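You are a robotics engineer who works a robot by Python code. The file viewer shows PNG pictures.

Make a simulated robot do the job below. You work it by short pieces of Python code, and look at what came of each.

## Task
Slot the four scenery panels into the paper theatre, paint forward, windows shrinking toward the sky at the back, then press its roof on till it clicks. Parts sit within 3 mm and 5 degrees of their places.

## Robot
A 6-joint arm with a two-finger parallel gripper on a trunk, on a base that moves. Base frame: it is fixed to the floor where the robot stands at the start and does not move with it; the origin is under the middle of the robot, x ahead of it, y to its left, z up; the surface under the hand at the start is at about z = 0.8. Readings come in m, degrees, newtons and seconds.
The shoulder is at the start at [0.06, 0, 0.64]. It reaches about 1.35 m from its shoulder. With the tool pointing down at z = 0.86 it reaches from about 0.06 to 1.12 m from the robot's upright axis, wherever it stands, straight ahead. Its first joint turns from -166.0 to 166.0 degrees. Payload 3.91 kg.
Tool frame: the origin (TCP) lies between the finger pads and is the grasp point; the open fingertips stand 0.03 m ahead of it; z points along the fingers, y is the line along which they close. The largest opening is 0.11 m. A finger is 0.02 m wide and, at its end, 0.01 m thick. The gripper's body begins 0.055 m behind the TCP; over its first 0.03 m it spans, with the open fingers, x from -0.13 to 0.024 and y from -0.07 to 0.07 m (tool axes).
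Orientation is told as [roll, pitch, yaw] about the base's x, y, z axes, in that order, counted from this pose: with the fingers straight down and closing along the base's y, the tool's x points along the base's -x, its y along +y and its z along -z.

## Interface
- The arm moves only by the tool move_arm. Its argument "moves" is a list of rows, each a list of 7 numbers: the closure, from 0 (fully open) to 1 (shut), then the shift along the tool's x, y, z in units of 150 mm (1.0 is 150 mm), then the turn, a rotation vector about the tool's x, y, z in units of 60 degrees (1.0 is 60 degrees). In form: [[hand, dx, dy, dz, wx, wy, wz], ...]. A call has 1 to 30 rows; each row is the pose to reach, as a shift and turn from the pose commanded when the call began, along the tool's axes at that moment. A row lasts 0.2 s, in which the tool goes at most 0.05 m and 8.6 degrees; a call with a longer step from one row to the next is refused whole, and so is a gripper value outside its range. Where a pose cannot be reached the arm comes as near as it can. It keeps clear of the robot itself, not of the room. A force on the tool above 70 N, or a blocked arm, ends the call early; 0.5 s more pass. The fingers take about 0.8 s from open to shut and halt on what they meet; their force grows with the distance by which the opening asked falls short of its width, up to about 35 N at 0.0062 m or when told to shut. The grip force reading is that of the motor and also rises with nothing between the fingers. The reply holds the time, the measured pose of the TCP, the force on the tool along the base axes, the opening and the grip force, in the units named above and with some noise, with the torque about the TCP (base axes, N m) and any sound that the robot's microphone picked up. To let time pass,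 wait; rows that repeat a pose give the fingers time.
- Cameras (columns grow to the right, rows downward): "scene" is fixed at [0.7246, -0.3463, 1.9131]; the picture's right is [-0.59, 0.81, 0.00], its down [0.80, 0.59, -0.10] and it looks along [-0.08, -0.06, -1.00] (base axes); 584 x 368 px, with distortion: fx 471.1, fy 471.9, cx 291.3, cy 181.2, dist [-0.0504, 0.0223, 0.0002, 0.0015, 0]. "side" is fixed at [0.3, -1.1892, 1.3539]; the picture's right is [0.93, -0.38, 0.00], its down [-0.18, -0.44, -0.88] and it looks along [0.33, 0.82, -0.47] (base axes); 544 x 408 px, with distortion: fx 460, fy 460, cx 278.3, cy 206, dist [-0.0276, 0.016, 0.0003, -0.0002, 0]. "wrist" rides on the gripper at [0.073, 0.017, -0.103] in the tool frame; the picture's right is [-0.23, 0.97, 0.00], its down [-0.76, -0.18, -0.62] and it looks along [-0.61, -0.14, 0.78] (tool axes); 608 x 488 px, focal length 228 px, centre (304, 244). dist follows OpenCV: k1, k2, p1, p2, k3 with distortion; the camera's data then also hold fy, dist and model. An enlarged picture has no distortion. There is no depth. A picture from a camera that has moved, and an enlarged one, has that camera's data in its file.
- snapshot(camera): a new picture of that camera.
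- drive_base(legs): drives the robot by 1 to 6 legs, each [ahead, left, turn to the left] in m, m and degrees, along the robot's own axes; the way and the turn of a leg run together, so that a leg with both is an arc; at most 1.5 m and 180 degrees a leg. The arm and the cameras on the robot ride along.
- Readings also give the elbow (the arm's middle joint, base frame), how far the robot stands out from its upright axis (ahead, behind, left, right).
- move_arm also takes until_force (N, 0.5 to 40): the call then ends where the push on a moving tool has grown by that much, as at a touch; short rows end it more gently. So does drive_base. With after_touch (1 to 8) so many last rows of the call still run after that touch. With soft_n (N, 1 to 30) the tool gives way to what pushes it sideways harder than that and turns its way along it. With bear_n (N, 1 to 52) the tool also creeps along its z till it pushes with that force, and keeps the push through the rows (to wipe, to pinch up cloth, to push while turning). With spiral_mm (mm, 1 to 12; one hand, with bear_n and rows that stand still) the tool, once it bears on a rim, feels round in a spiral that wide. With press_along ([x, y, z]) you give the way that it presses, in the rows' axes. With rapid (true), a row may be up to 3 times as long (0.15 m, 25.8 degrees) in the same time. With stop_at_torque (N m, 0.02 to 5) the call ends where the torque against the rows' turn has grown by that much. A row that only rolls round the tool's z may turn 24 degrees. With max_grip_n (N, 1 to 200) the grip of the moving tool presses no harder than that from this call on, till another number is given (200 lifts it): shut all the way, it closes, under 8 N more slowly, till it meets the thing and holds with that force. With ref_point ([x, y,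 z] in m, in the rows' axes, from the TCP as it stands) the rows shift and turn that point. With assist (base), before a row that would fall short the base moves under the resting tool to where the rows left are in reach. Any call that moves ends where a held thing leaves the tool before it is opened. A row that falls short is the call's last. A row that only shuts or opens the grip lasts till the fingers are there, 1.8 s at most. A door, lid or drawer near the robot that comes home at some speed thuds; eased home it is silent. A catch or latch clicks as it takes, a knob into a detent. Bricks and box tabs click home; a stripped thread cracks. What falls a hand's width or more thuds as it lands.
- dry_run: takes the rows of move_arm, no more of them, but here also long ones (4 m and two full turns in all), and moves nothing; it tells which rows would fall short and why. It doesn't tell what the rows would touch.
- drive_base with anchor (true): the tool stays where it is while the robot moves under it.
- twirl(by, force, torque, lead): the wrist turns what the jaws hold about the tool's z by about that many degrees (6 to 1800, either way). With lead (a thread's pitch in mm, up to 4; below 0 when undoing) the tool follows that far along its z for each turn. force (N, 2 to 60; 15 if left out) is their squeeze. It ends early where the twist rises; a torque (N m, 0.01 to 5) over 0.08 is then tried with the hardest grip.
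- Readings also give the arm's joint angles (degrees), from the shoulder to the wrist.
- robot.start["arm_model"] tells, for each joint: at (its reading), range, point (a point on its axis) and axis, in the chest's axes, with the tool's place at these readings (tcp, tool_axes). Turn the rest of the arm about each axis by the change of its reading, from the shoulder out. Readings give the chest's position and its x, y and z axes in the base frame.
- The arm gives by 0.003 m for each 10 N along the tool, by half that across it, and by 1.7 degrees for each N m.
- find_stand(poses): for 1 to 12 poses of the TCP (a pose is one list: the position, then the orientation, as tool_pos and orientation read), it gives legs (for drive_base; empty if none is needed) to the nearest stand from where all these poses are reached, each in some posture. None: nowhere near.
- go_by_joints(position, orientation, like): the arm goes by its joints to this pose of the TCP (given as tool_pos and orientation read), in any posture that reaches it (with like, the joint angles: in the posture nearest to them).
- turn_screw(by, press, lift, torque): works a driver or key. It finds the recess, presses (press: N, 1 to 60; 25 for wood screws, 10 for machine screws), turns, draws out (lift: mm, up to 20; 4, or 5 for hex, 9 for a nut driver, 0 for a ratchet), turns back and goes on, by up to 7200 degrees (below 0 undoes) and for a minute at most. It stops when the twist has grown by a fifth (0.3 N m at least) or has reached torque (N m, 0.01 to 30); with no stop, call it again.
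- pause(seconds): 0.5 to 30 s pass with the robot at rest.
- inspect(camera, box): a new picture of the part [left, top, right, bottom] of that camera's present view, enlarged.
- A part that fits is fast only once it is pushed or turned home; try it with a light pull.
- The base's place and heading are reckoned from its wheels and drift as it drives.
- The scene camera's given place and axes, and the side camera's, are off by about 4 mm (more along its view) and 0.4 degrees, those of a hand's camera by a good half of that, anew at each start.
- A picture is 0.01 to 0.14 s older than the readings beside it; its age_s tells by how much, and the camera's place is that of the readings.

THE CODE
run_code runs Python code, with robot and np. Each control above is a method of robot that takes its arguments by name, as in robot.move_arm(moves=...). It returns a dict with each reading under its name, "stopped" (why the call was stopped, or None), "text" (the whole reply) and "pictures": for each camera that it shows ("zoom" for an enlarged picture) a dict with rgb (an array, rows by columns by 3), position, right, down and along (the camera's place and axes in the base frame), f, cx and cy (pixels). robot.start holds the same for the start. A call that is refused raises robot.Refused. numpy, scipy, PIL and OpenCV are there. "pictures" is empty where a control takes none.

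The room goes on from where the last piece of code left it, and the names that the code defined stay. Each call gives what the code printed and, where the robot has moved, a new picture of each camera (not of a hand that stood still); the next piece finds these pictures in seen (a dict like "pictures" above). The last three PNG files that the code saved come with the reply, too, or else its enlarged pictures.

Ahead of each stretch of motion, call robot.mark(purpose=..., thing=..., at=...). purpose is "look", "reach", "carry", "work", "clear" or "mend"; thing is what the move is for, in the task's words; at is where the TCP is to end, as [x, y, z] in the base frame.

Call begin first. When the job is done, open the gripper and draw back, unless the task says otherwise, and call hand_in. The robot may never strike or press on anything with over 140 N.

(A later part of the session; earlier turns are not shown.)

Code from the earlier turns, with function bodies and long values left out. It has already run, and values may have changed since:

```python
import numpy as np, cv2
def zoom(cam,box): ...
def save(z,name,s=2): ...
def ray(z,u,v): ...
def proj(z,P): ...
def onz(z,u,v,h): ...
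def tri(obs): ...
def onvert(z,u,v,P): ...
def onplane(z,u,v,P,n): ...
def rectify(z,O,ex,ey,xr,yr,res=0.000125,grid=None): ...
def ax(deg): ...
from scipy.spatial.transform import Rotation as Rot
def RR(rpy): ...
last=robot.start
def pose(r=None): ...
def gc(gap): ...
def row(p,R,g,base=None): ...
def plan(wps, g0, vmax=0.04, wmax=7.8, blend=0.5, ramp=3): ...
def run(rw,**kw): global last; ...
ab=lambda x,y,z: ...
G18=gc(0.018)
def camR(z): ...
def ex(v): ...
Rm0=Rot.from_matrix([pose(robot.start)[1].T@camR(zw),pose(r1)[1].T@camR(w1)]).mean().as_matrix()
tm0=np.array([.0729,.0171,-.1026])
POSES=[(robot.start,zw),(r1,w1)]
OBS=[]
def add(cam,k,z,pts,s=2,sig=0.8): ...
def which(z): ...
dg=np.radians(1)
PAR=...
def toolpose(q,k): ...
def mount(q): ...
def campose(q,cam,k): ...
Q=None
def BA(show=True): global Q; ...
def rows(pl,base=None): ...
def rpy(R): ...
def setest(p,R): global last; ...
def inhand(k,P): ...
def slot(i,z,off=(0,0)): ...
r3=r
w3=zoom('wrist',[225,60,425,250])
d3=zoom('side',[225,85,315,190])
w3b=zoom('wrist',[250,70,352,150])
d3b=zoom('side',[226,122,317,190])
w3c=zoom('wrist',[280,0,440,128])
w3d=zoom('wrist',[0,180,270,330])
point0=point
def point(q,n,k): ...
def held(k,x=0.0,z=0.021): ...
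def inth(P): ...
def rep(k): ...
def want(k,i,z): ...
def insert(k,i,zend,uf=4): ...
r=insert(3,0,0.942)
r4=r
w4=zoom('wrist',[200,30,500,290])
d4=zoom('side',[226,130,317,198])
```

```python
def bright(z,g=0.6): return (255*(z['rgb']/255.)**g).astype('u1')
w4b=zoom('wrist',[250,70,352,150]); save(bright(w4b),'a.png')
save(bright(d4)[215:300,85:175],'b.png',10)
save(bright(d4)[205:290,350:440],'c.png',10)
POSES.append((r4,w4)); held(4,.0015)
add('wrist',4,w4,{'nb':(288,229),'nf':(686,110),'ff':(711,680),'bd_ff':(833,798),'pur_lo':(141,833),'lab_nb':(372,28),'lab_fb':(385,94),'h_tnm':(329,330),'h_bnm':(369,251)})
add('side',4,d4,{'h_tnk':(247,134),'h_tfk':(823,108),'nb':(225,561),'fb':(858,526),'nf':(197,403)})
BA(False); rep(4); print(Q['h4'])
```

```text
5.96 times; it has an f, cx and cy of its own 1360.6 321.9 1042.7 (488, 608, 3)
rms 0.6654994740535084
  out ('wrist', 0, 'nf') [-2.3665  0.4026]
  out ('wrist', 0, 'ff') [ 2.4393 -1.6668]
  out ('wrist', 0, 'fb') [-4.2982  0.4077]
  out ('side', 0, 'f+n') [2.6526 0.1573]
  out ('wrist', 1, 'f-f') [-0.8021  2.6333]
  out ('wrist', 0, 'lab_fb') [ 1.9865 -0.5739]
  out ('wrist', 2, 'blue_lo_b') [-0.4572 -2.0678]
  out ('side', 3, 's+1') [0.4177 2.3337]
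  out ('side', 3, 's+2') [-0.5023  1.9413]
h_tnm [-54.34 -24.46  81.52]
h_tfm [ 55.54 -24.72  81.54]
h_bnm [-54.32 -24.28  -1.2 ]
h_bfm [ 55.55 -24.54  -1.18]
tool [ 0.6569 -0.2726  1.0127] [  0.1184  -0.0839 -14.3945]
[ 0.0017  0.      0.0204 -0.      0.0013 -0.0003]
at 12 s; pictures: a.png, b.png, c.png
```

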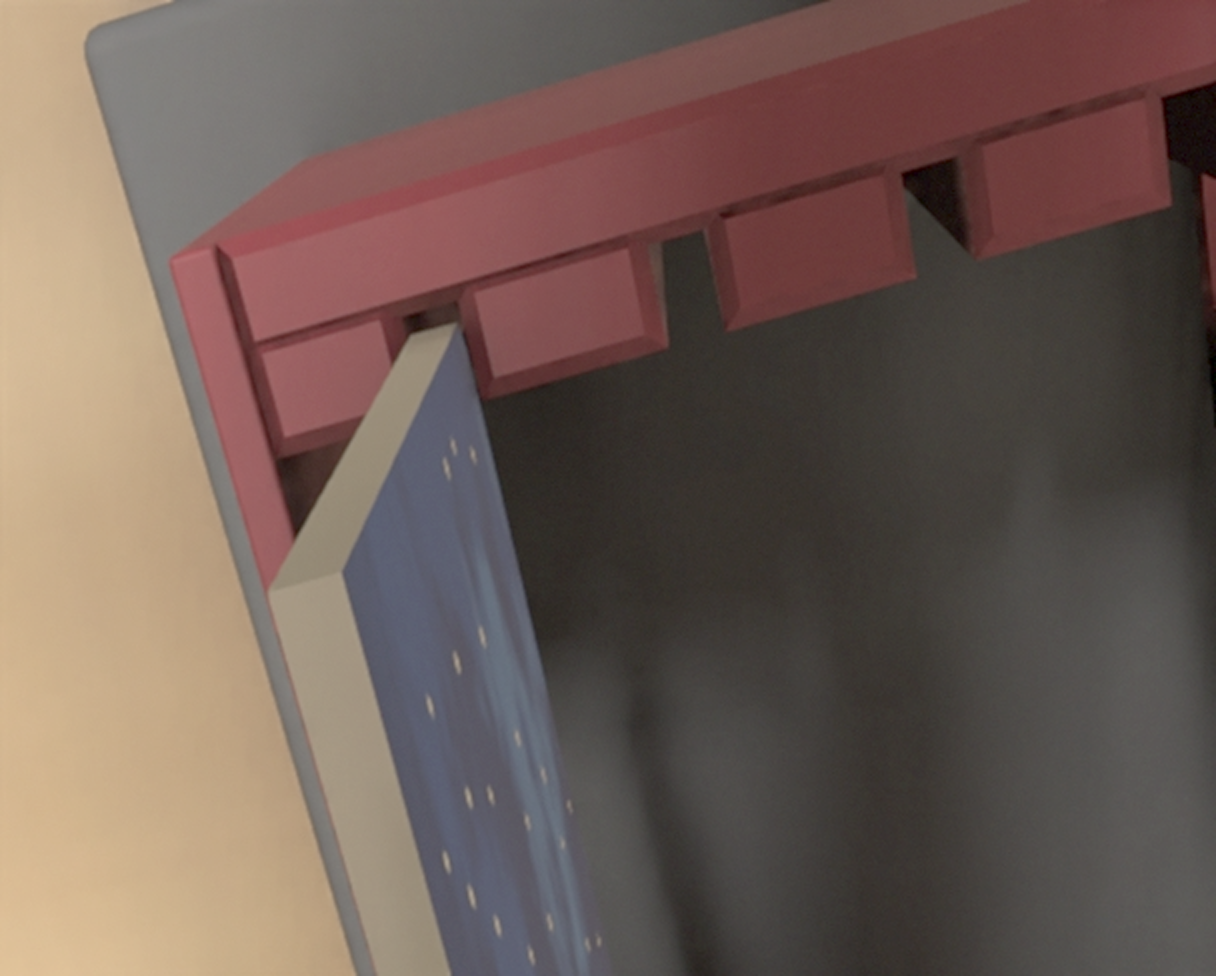

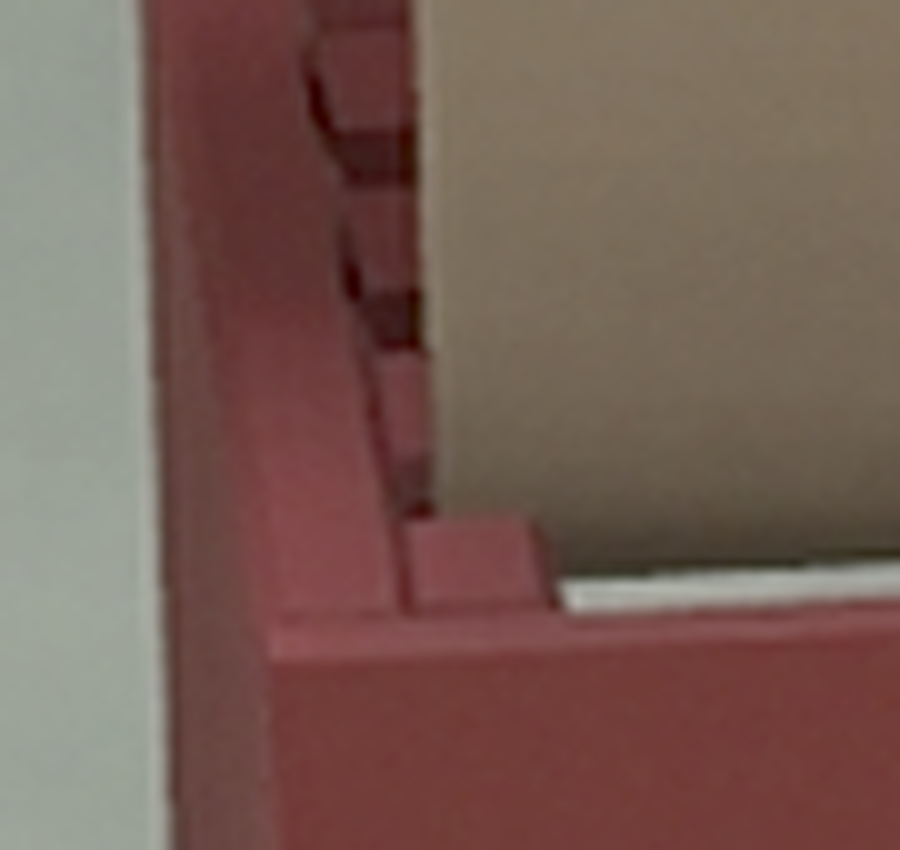

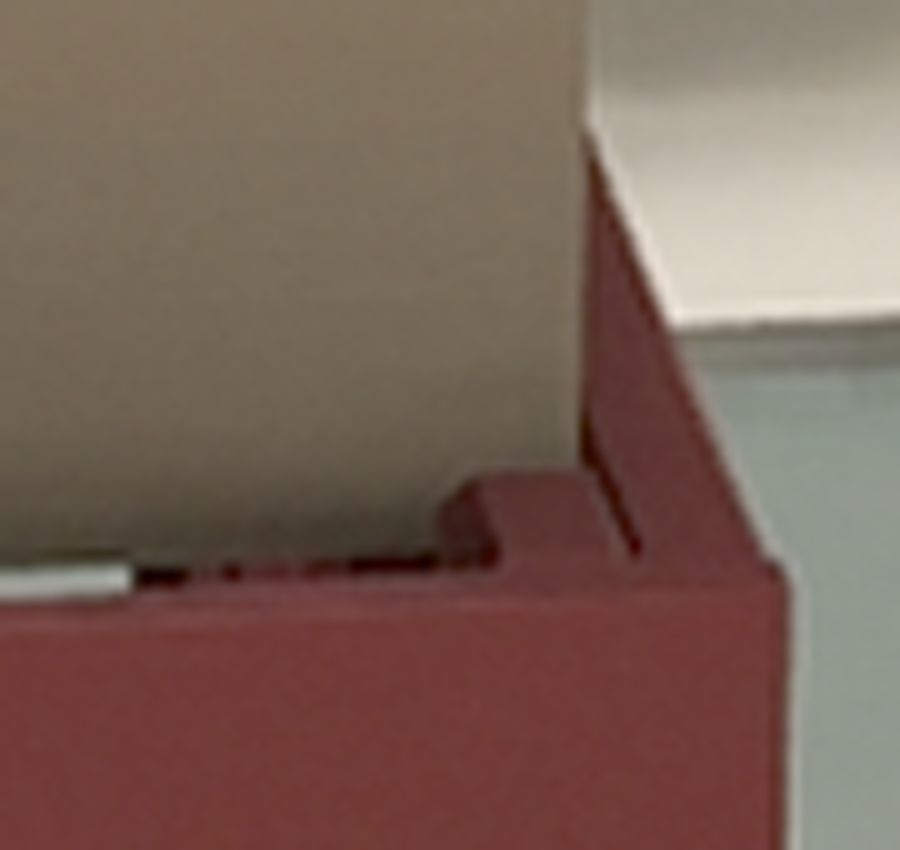

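```python
r=insert(4,0,0.942,uf=6); r5=r
w5=zoom('wrist',[200,30,500,290]); save(w5,'a.png')
d5=zoom('side',[226,130,317,198]); save(d5,'b.png')
```

```text
target [ 0.6565 -0.2719  0.942 ] [ -0.002   -0.0733 -14.2593]
time: 15.9
tool_pos: [0.6558, -0.273, 0.943]
orientation: [0.1, -0.2, -14.4]
wrist_force: [-2.3, 0.4, 0.4]
moment: [0.03, 0.05, -0.02]
finger_gap: 0.0018
finger_force: 34.7
joint angles: [24.6, 6.0, 0.0, 96.6, 0.1, 77.0, -10.2]
joints allow a turn about the tool's z of: [180.0, -160.0]
robot x, y, heading: [0.0028, 0.0008, -0.1]
1.88 times; it has an f, cx and cy of its own 428.4 217.7 401.7 (488, 608, 3)
5.97 times; it has an f, cx and cy of its own 2746.1 312.5 455.8 (410, 544, 3)
at 16 s; pictures: scene, wrist, side, a.png, b.png
```

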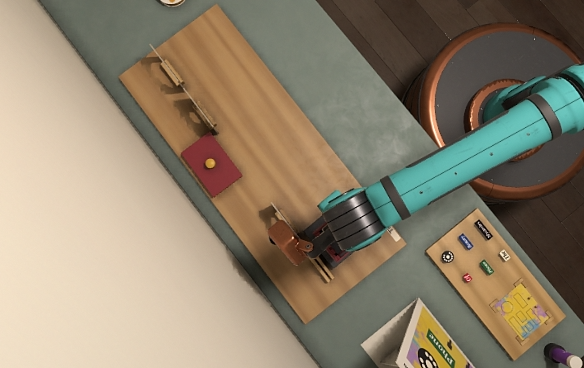

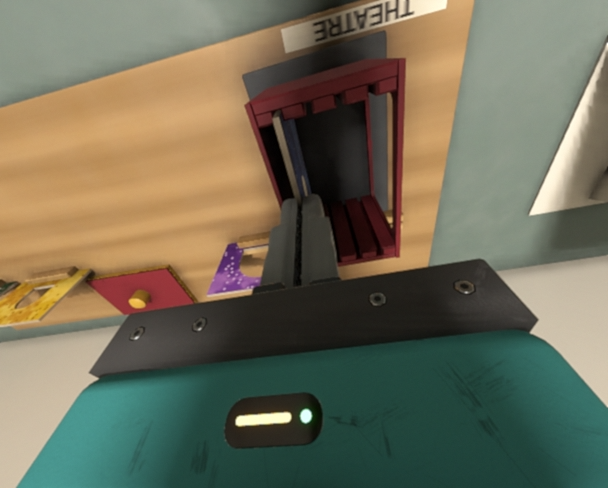

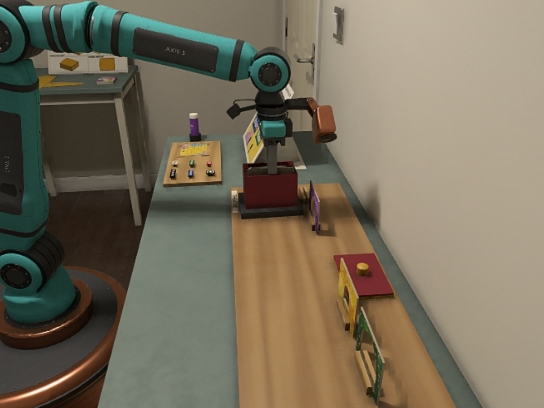

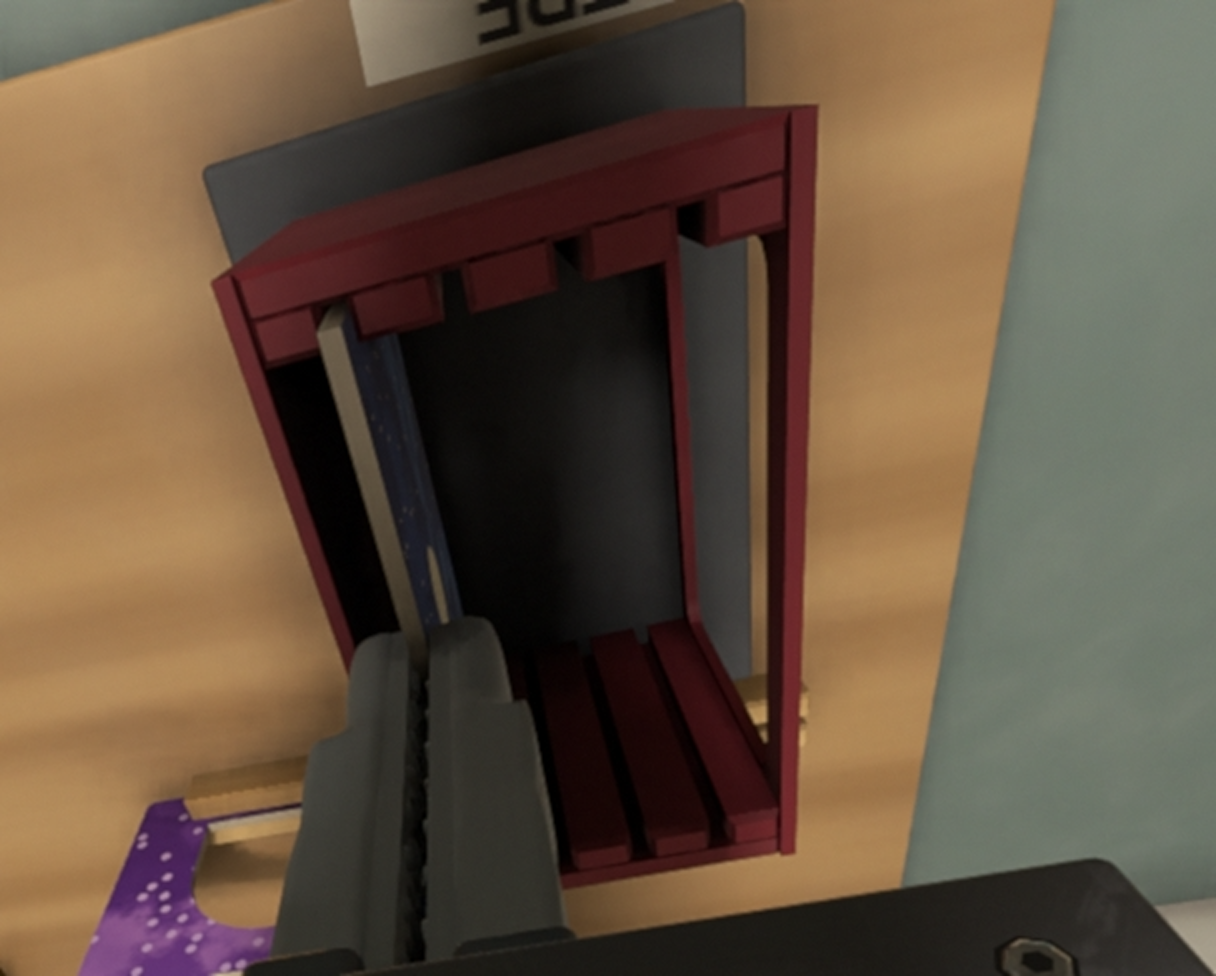

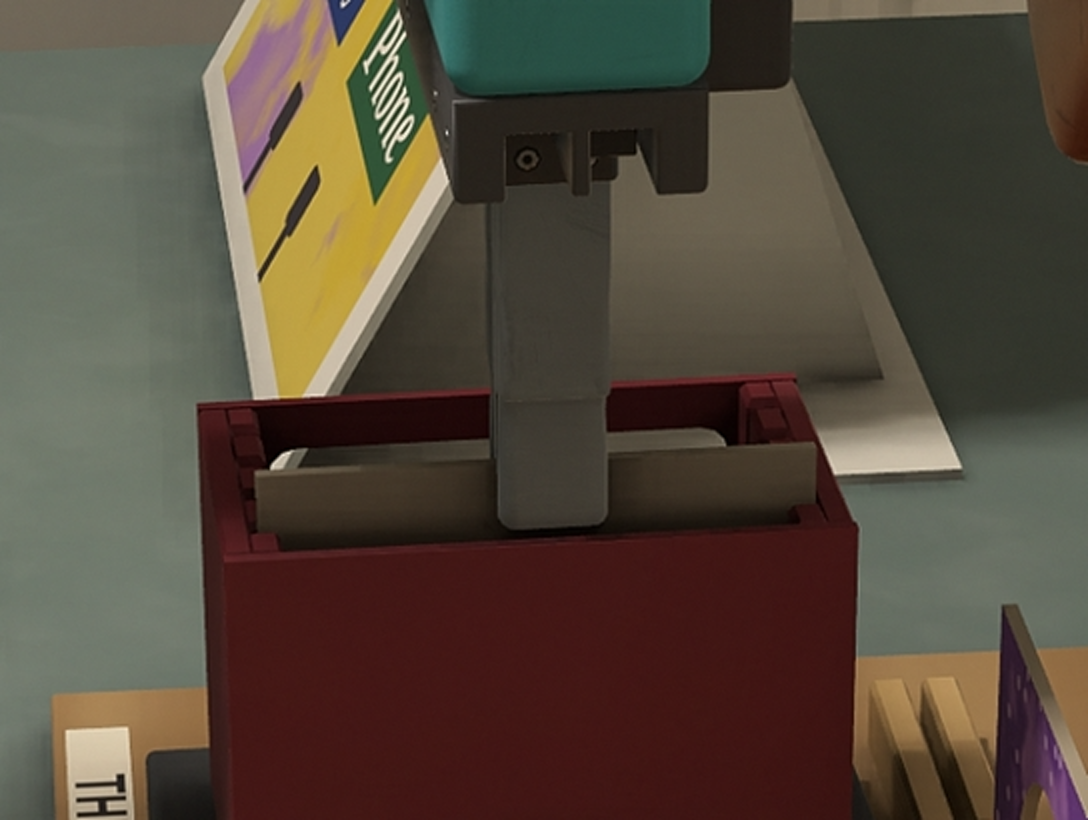

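```python
POSES.append((r5,w5)); held(5,.0015)
add('wrist',5,w5,{'nb':(212,283),'nf':(818,104),'ff':(795,853),'lab_fb':(368,86),'h_tnm':(329,330),'nb_b':(296,220),'nf_b':(667,109)})
add('side',5,d5,{'h_tnk':(257,477),'h_tfk':(815,448),'ff':(795,373)})
BA(False); rep(5)
robot.mark(purpose='clear',thing='sky scenery panel (blue)',at=[0.656,-0.272,0.943])
r=run([[G18,0,0,0,0,0,0]]); r6=r
w6=zoom('wrist',[200,30,500,290]); save(bright(w6,.7),'a.png')
d6=zoom('side',[226,130,317,198]); save(bright(d6,.7),'b.png')
```

```text
rms 0.6615599350225067
  out ('wrist', 0, 'nf') [-2.5351  0.4085]
  out ('wrist', 0, 'ff') [ 2.4095 -1.6404]
  out ('wrist', 0, 'fb') [-4.2523  0.437 ]
  out ('side', 0, 'f+n') [2.6731 0.1546]
  out ('wrist', 1, 'f-f') [-0.741   2.7814]
  out ('wrist', 0, 'lab_fb') [ 2.1089 -0.5278]
  out ('wrist', 2, 'blue_lo_b') [-0.4666 -2.1242]
  out ('side', 3, 's+1') [0.4222 2.3614]
  out ('side', 3, 's+2') [-0.5026  1.9599]
h_tnm [-54.41 -23.97  11.29]
h_tfm [ 55.45 -24.3   11.37]
h_bnm [-54.36 -23.86 -71.46]
h_bfm [ 55.51 -24.19 -71.38]
tool [ 0.6569 -0.2724  0.9426] [  0.0756  -0.2051 -14.4169]
time: 16.4
tool_pos: [0.6566, -0.2715, 0.9418]
orientation: [0.1, -0.1, -14.4]
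wrist_force: [0.2, 0.3, -0.3]
mean force: [-0.62, 0.45, -0.16]
moment: [0.01, -0.02, -0.02]
finger_gap: 0.0177
finger_force: 0.1
joint angles: [24.6, 5.9, 0.0, 96.7, 0.2, 77.1, -10.2]
joints allow a turn about the tool's z of: [180.0, -160.0]
robot x, y, heading: [0.0028, 0.0008, -0.1]
1.88 times; it has an f, cx and cy of its own 428.4 217.7 401.7 (488, 608, 3)
5.97 times; it has an f, cx and cy of its own 2746.1 312.5 455.8 (410, 544, 3)
at 16 s; pictures: scene, wrist, side, a.png, b.png
```

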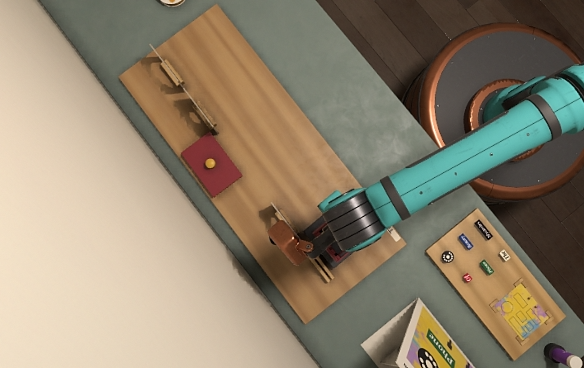

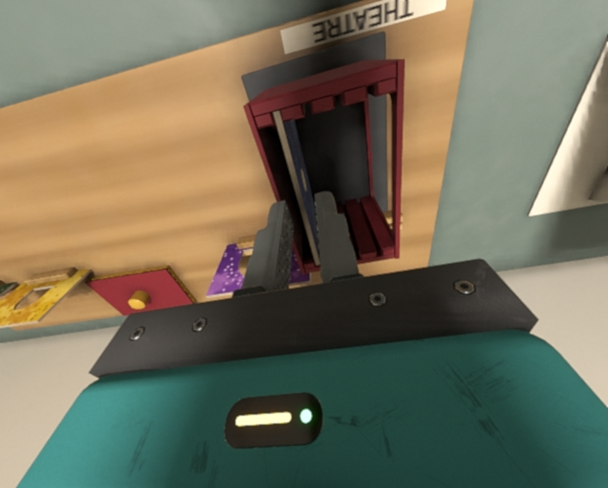

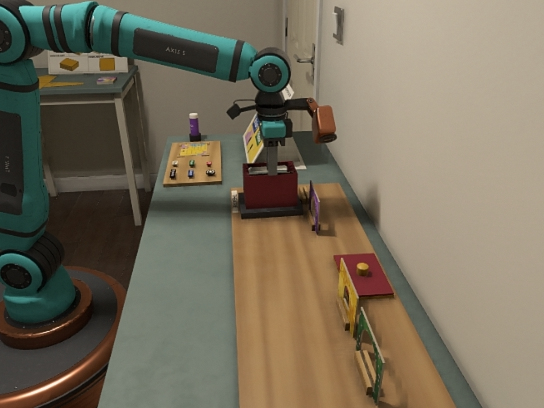

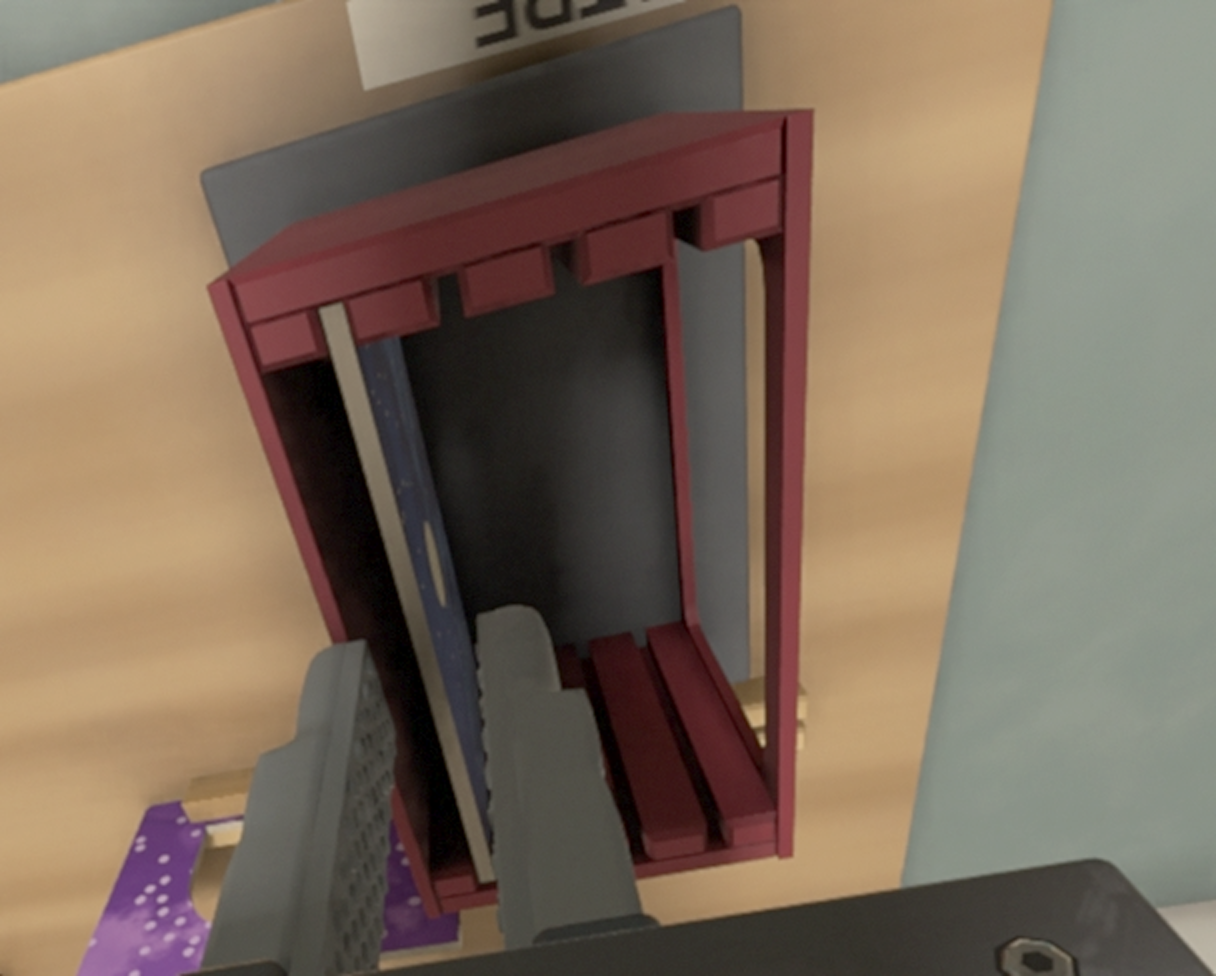

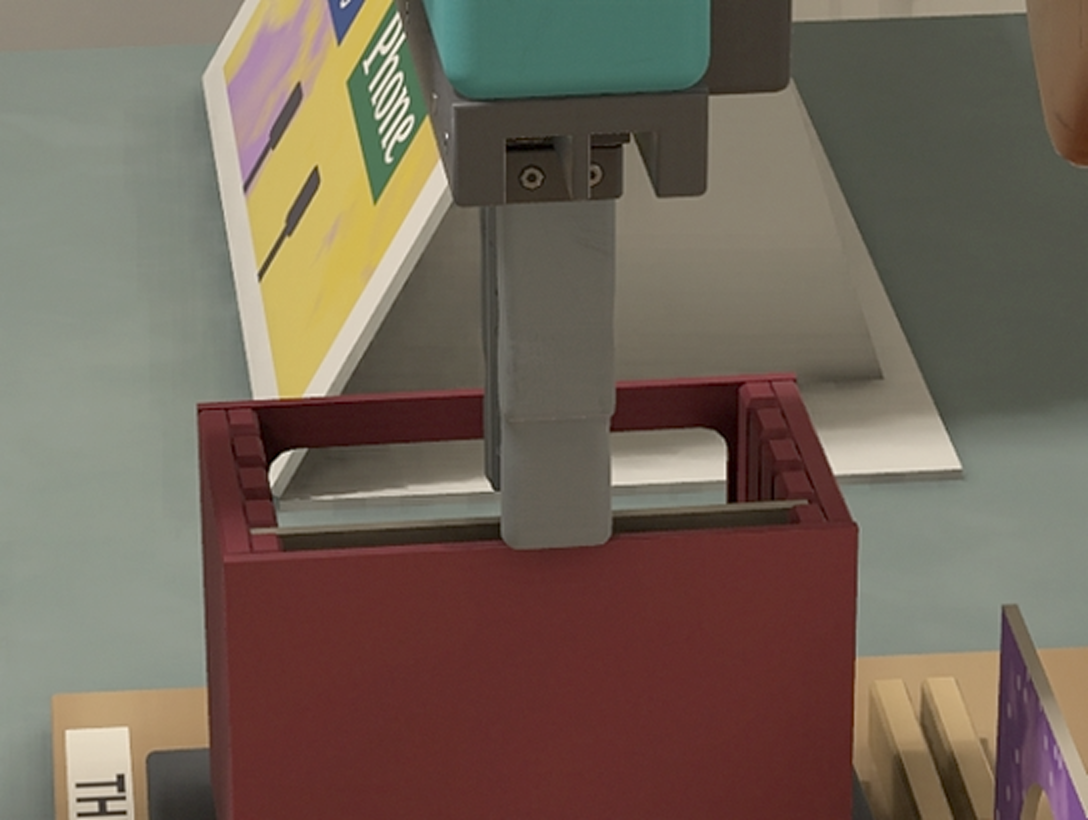

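```python
def avgpose(r,z):
    p,R=pose(r); R2=camR(z)@Rm0.T; Rm=Rot.from_matrix([R,R2]).mean().as_matrix(); return (p+np.array(z['position'])-Rm@tm0)/2,Rm
def goto_panel(n,thing,zc=0.975):
    tg=np.r_[Q[n][:2],Q['pan'][0]+0.0212]; o=[0,0,90+np.degrees(Q[n][2])]
    p=np.array(last['tool_pos'])
    robot.mark(purpose='reach',thing=thing,at=[float(x) for x in tg])
    pl=plan([(np.r_[p[:2],zc+0.01],last['orientation'],G18),(np.r_[tg[:2],zc],o,G18),(tg,o,G18)],G18,vmax=0.045,blend=0.5)
    print('target',tg,o,len(pl)); print(np.array([np.r_[q[0],q[1][2]] for q in pl[-6:]]))
    return run(rows(pl))
setest(*avgpose(r6,w6))
r7=goto_panel('yel','scenery panel with the smallest window (yellow)')
w7=zoom('wrist',[130,70,430,310]); save(w7,'a.png')
d7=zoom('side',[300,195,410,330]); save(d7,'b.png')
```

```text
target [ 0.6392 -0.6691  0.913 ] [0, 0, np.float64(74.06093878024487)] 16
[[ 0.643  -0.5846  0.9771 55.2329]
 [ 0.6414 -0.6195  0.9762 63.0079]
 [ 0.6398 -0.6544  0.9739 70.7828]
 [ 0.6392 -0.6691  0.9429 74.0609]
 [ 0.6392 -0.6691  0.9204 74.0609]
 [ 0.6392 -0.6691  0.913  74.0609]]
time: 20.1
tool_pos: [0.6391, -0.6707, 0.9138]
orientation: [-0.5, 0.0, 74.3]
wrist_force: [0.0, 0.8, 0.3]
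moment: [-0.02, -0.06, -0.02]
finger_gap: 0.0177
finger_force: 0.1
joint angles: [49.3, 29.3, 0.0, 66.6, 0.2, 83.5, -123.6]
joints allow a turn about the tool's z of: [290.0, -40.0]
robot x, y, heading: [0.0028, 0.0008, -0.1]
2.03 times; it has an f, cx and cy of its own 462.6 352.6 353.4 (488, 608, 3)
3.02 times; it has an f, cx and cy of its own 1390.7 39.3 33.2 (410, 544, 3)
at 20 s; pictures: scene, wrist, side, a.png, b.png
```

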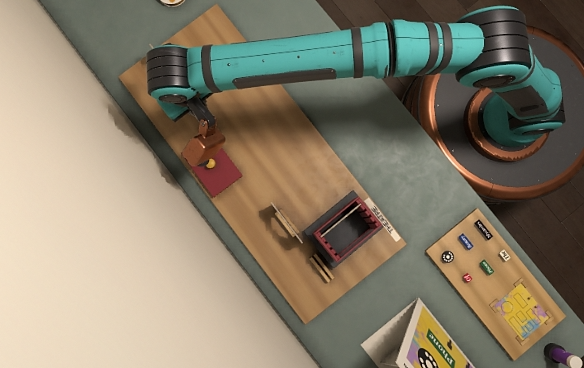

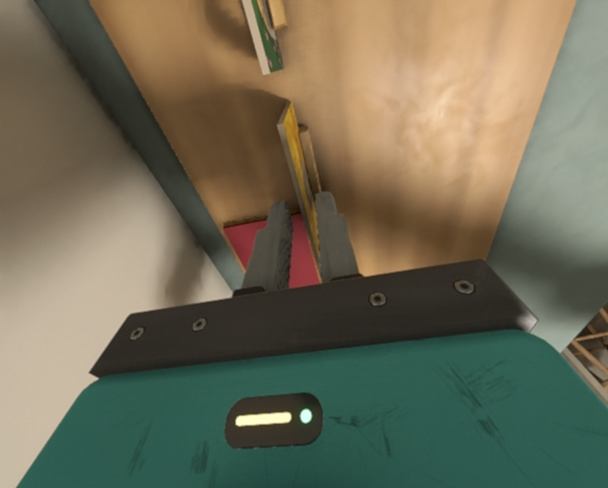

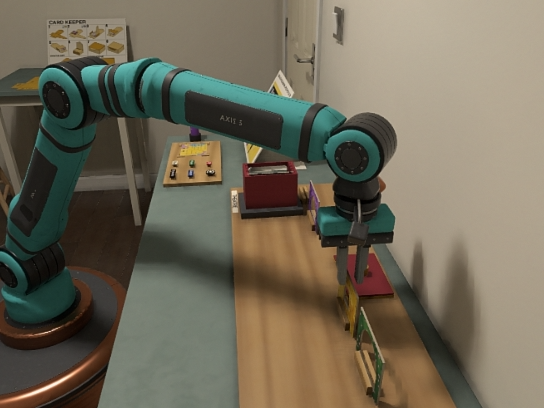

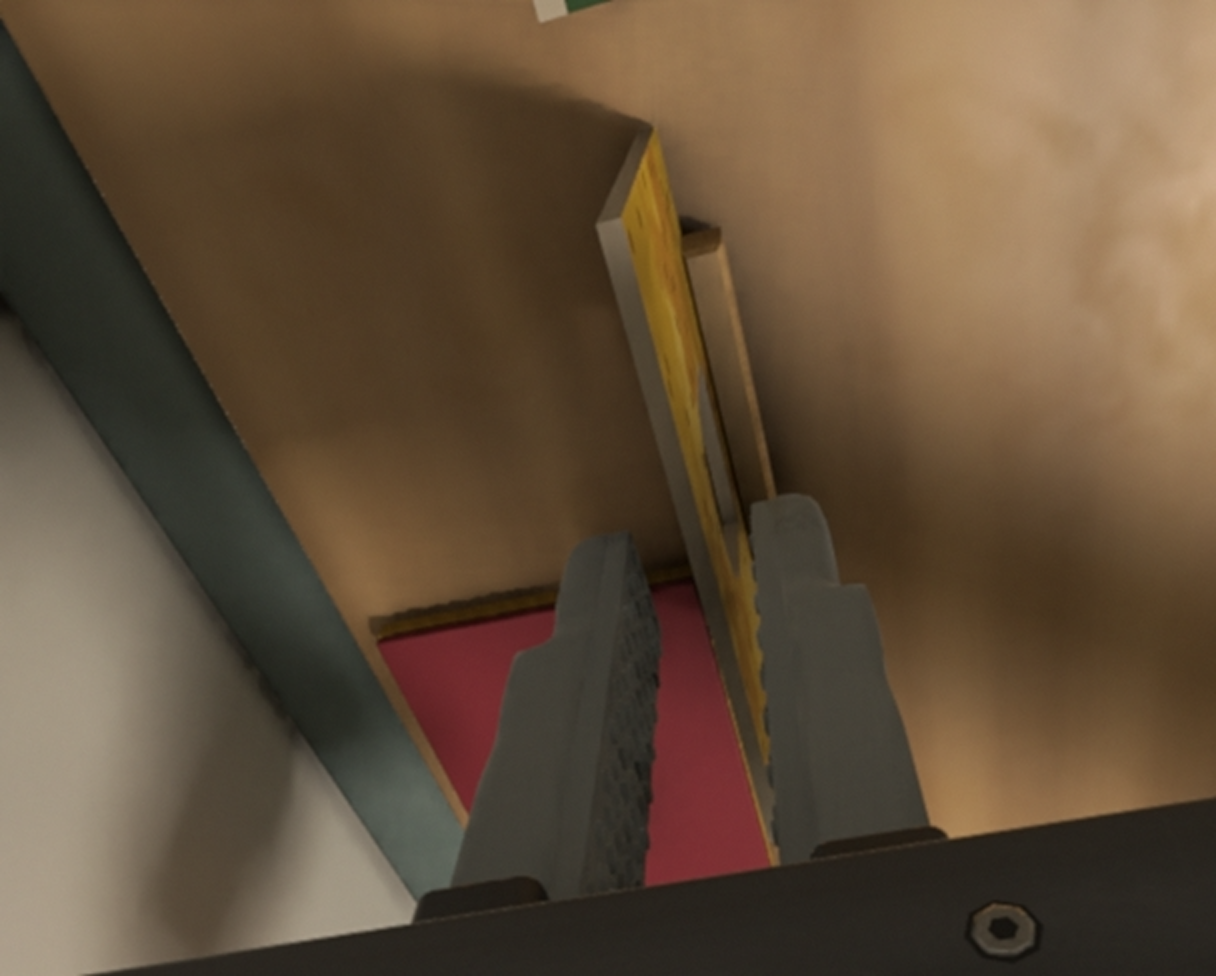

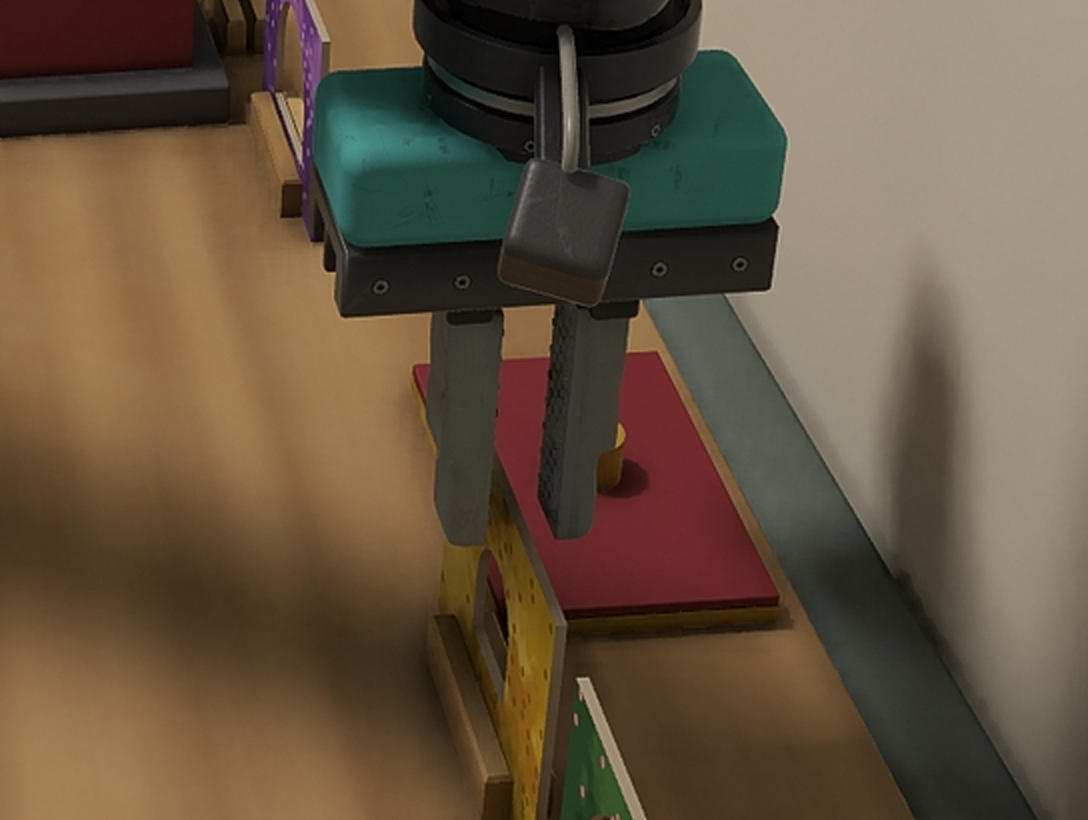

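```python
OBS[:]=[o for o in OBS if not (o[0]=='wrist' and o[1]==0 and o[2] in ('fb','ff')) and not(o[0]=='side' and o[1] in (0,3) and o[2] in ('f+n','s+1','s+2')) and o[2]!='f-f']
POSES.append((r7,w7)); k=len(POSES)-1
add('wrist',k,w7,{'yel_lo':(608,222),'yel_lo_b':(647,129),'grn_hi':(554,18),'rf_fb':(377,643)})
add('side',k,d7,{'s+2':(380,287),'s+1':(462,282),'s-1':(659,269),'s-2':(740,264),'f+n':(485,543),'f-n':(554,539),'yel_lo':(560,626)})
BA(False)
for n in ['yel_lo','yel_hi','yel_lo_b','yel_hi_b']: print(n,inhand(k,point(Q,n,k))*1000)
print(toolpose(Q,k)[0],rpy(toolpose(Q,k)[1]),Q['yel'],Q['grn'])
z=zoom('scene',[296,193,406,264]); save(z,'a.png')
```

```text
rms 0.5266909660353246
  out ('wrist', 0, 'nf') [-2.4107  0.2855]
  out ('side', 0, 'yel_lo') [0.5887 1.9051]
  out ('wrist', 0, 'lab_fb') [ 2.081  -0.6294]
  out ('wrist', 2, 'blue_lo_b') [-0.4842 -2.0621]
yel_lo [53.4082  1.1024 22.1315]
yel_hi [-56.5413   0.702   22.2173]
yel_lo_b [ 53.4712   1.5575 104.921 ]
yel_hi_b [-56.4784   1.157  105.0068]
[ 0.6393 -0.671   0.9138] [-0.4019 -0.0433 74.3084] [ 0.639  -0.6693 -0.2775  0.0001] [ 0.6035 -0.7945 -0.2761 -0.    ]
5.23 times; it has an f, cx and cy of its own 2463.2 -21.3 -61.5 (372, 584, 3)
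at 20 s; pictures: a.png
```

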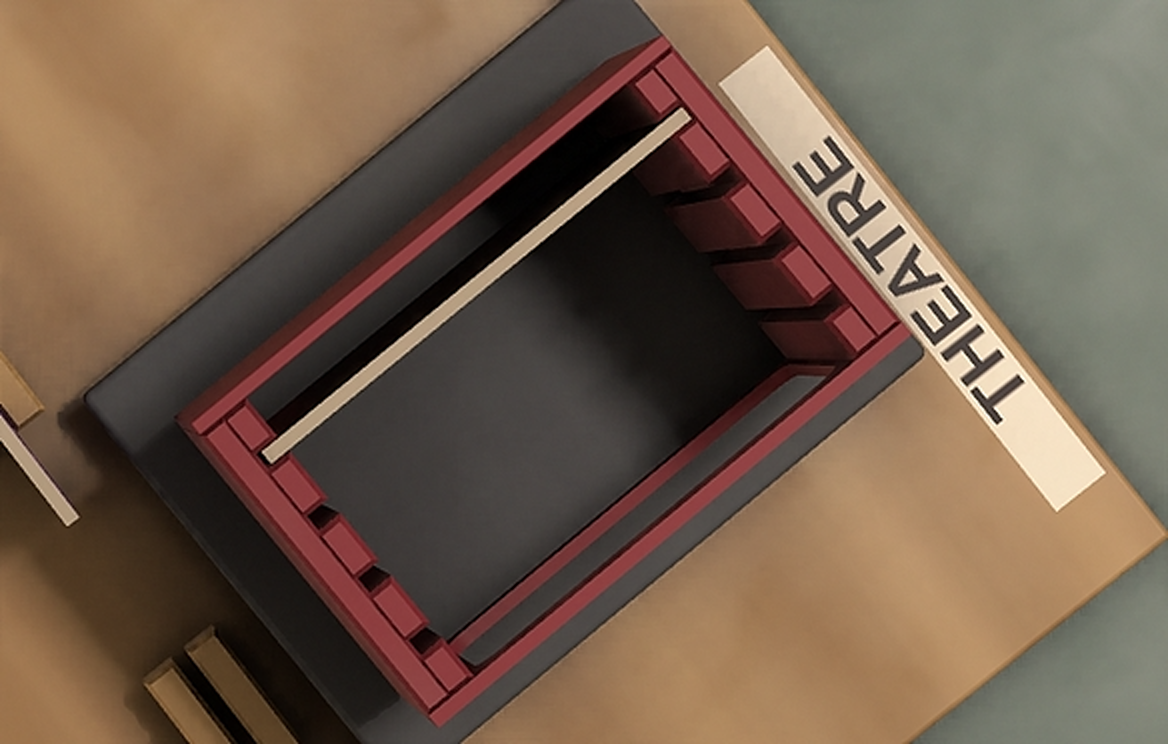

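```python
def grip_carry(k,n,i,thing,via):
    p,R=toolpose(Q,k); c=inhand(k,(point(Q,n+'_lo',k)+point(Q,n+'_hi',k))/2)
    d=np.array([0,c[1],max(0,c[2]-0.0215)]); 
    if np.linalg.norm(d)<0.0005: d*=0; rw=[[1,0,0,0,0,0,0]]
    else: rw=[[gc(0.011),*(d/0.15),0,0,0],[1,*(d/0.15),0,0,0]]
    r=run(rw); assert r['finger_force']>20 and r['finger_gap']>0.001
    setest(p+R@d,R); p=p+R@d
    P,o=slot(i,1.0225,(c[0],0))
    robot.mark(purpose='carry',thing=thing,at=[float(P[0]),float(P[1]),0.935])
    pl=plan(via(p,P,o)+[(P,o,1)],1,vmax=0.042,blend=0.5)
    print(np.array([np.r_[q[0],q[1][2]] for q in pl]))
    return run(rows(pl)),c-d
via=lambda p,P,o:[(np.r_[p[:2],0.985],list(last['orientation']),1),(np.r_[p[:2]*0.4+P[:2]*0.6,1.04],[0,0,18],1),(np.r_[P[:2],1.048],o,1)]
r8,c8=grip_carry(k,'yel',1,'scenery panel with the smallest window (yellow)',via)
def hoverpics():
    w=zoom('wrist',[200,20,440,250]); save(bright(w,.7),'a.png')
    d=zoom('side',[226,120,317,188]); save(bright(d,.7),'b.png')
    wb=zoom('wrist',[235,65,337,145]); save(bright(wb,.7),'c.png')
    return w,d,wb
w8,d8,w8b=hoverpics()
```

```text
time: 20.6
tool_pos: [0.6395, -0.67, 0.9129]
orientation: [-0.3, 0.0, 74.3]
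wrist_force: [-0.1, 0.1, 0.9]
moment: [0.01, 0.02, -0.03]
finger_gap: 0.002
finger_force: 34.9
joint angles: [49.3, 29.2, 0.0, 66.8, 0.2, 83.4, -123.6]
joints allow a turn about the tool's z of: [290.0, -40.0]
robot x, y, heading: [0.0028, 0.0008, -0.1]
[[  0.6385  -0.6708   0.9222  74.3084]
 [  0.6385  -0.6708   0.9444  74.3084]
 [  0.6388  -0.663    0.9781  72.5631]
 [  0.6402  -0.6321   0.9935  65.5681]
 [  0.6416  -0.6      1.0006  58.3029]
 [  0.6431  -0.5679   1.0077  51.0377]
 [  0.6445  -0.5357   1.0148  43.7725]
 [  0.6459  -0.5036   1.0219  36.5074]
 [  0.6474  -0.4712   1.0287  29.2422]
 [  0.6489  -0.4377   1.0344  21.9769]
 [  0.6505  -0.403    1.039   14.7116]
 [  0.6521  -0.3671   1.0423   7.4462]
 [  0.6537  -0.33     1.0444   0.1809]
 [  0.6554  -0.2926   1.0462  -7.0845]
 [  0.6568  -0.2614   1.0464 -13.134 ]
 [  0.657   -0.2558   1.029  -14.2335]
 [  0.657   -0.2558   1.0225 -14.2335]]
time: 24.6
tool_pos: [0.6576, -0.2536, 1.0235]
orientation: [-0.3, 0.1, -14.5]
wrist_force: [0.1, 0.4, -0.6]
moment: [0.01, -0.02, -0.04]
finger_gap: 0.0019
finger_force: 35.0
joint angles: [22.9, 5.0, 0.0, 89.5, -0.4, 85.6, -8.3]
joints allow a turn about the tool's z of: [180.0, -160.0]
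robot x, y, heading: [0.0028, 0.0008, -0.1]
2.12 times; it has an f, cx and cy of its own 484.3 270.1 475.3 (488, 608, 3)
5.97 times; it has an f, cx and cy of its own 2746.1 312.5 515.5 (410, 544, 3)
5.96 times; it has an f, cx and cy of its own 1360.6 411.3 1072.5 (488, 608, 3)
at 25 s; pictures: scene, wrist, side, a.png, b.png, c.png
```

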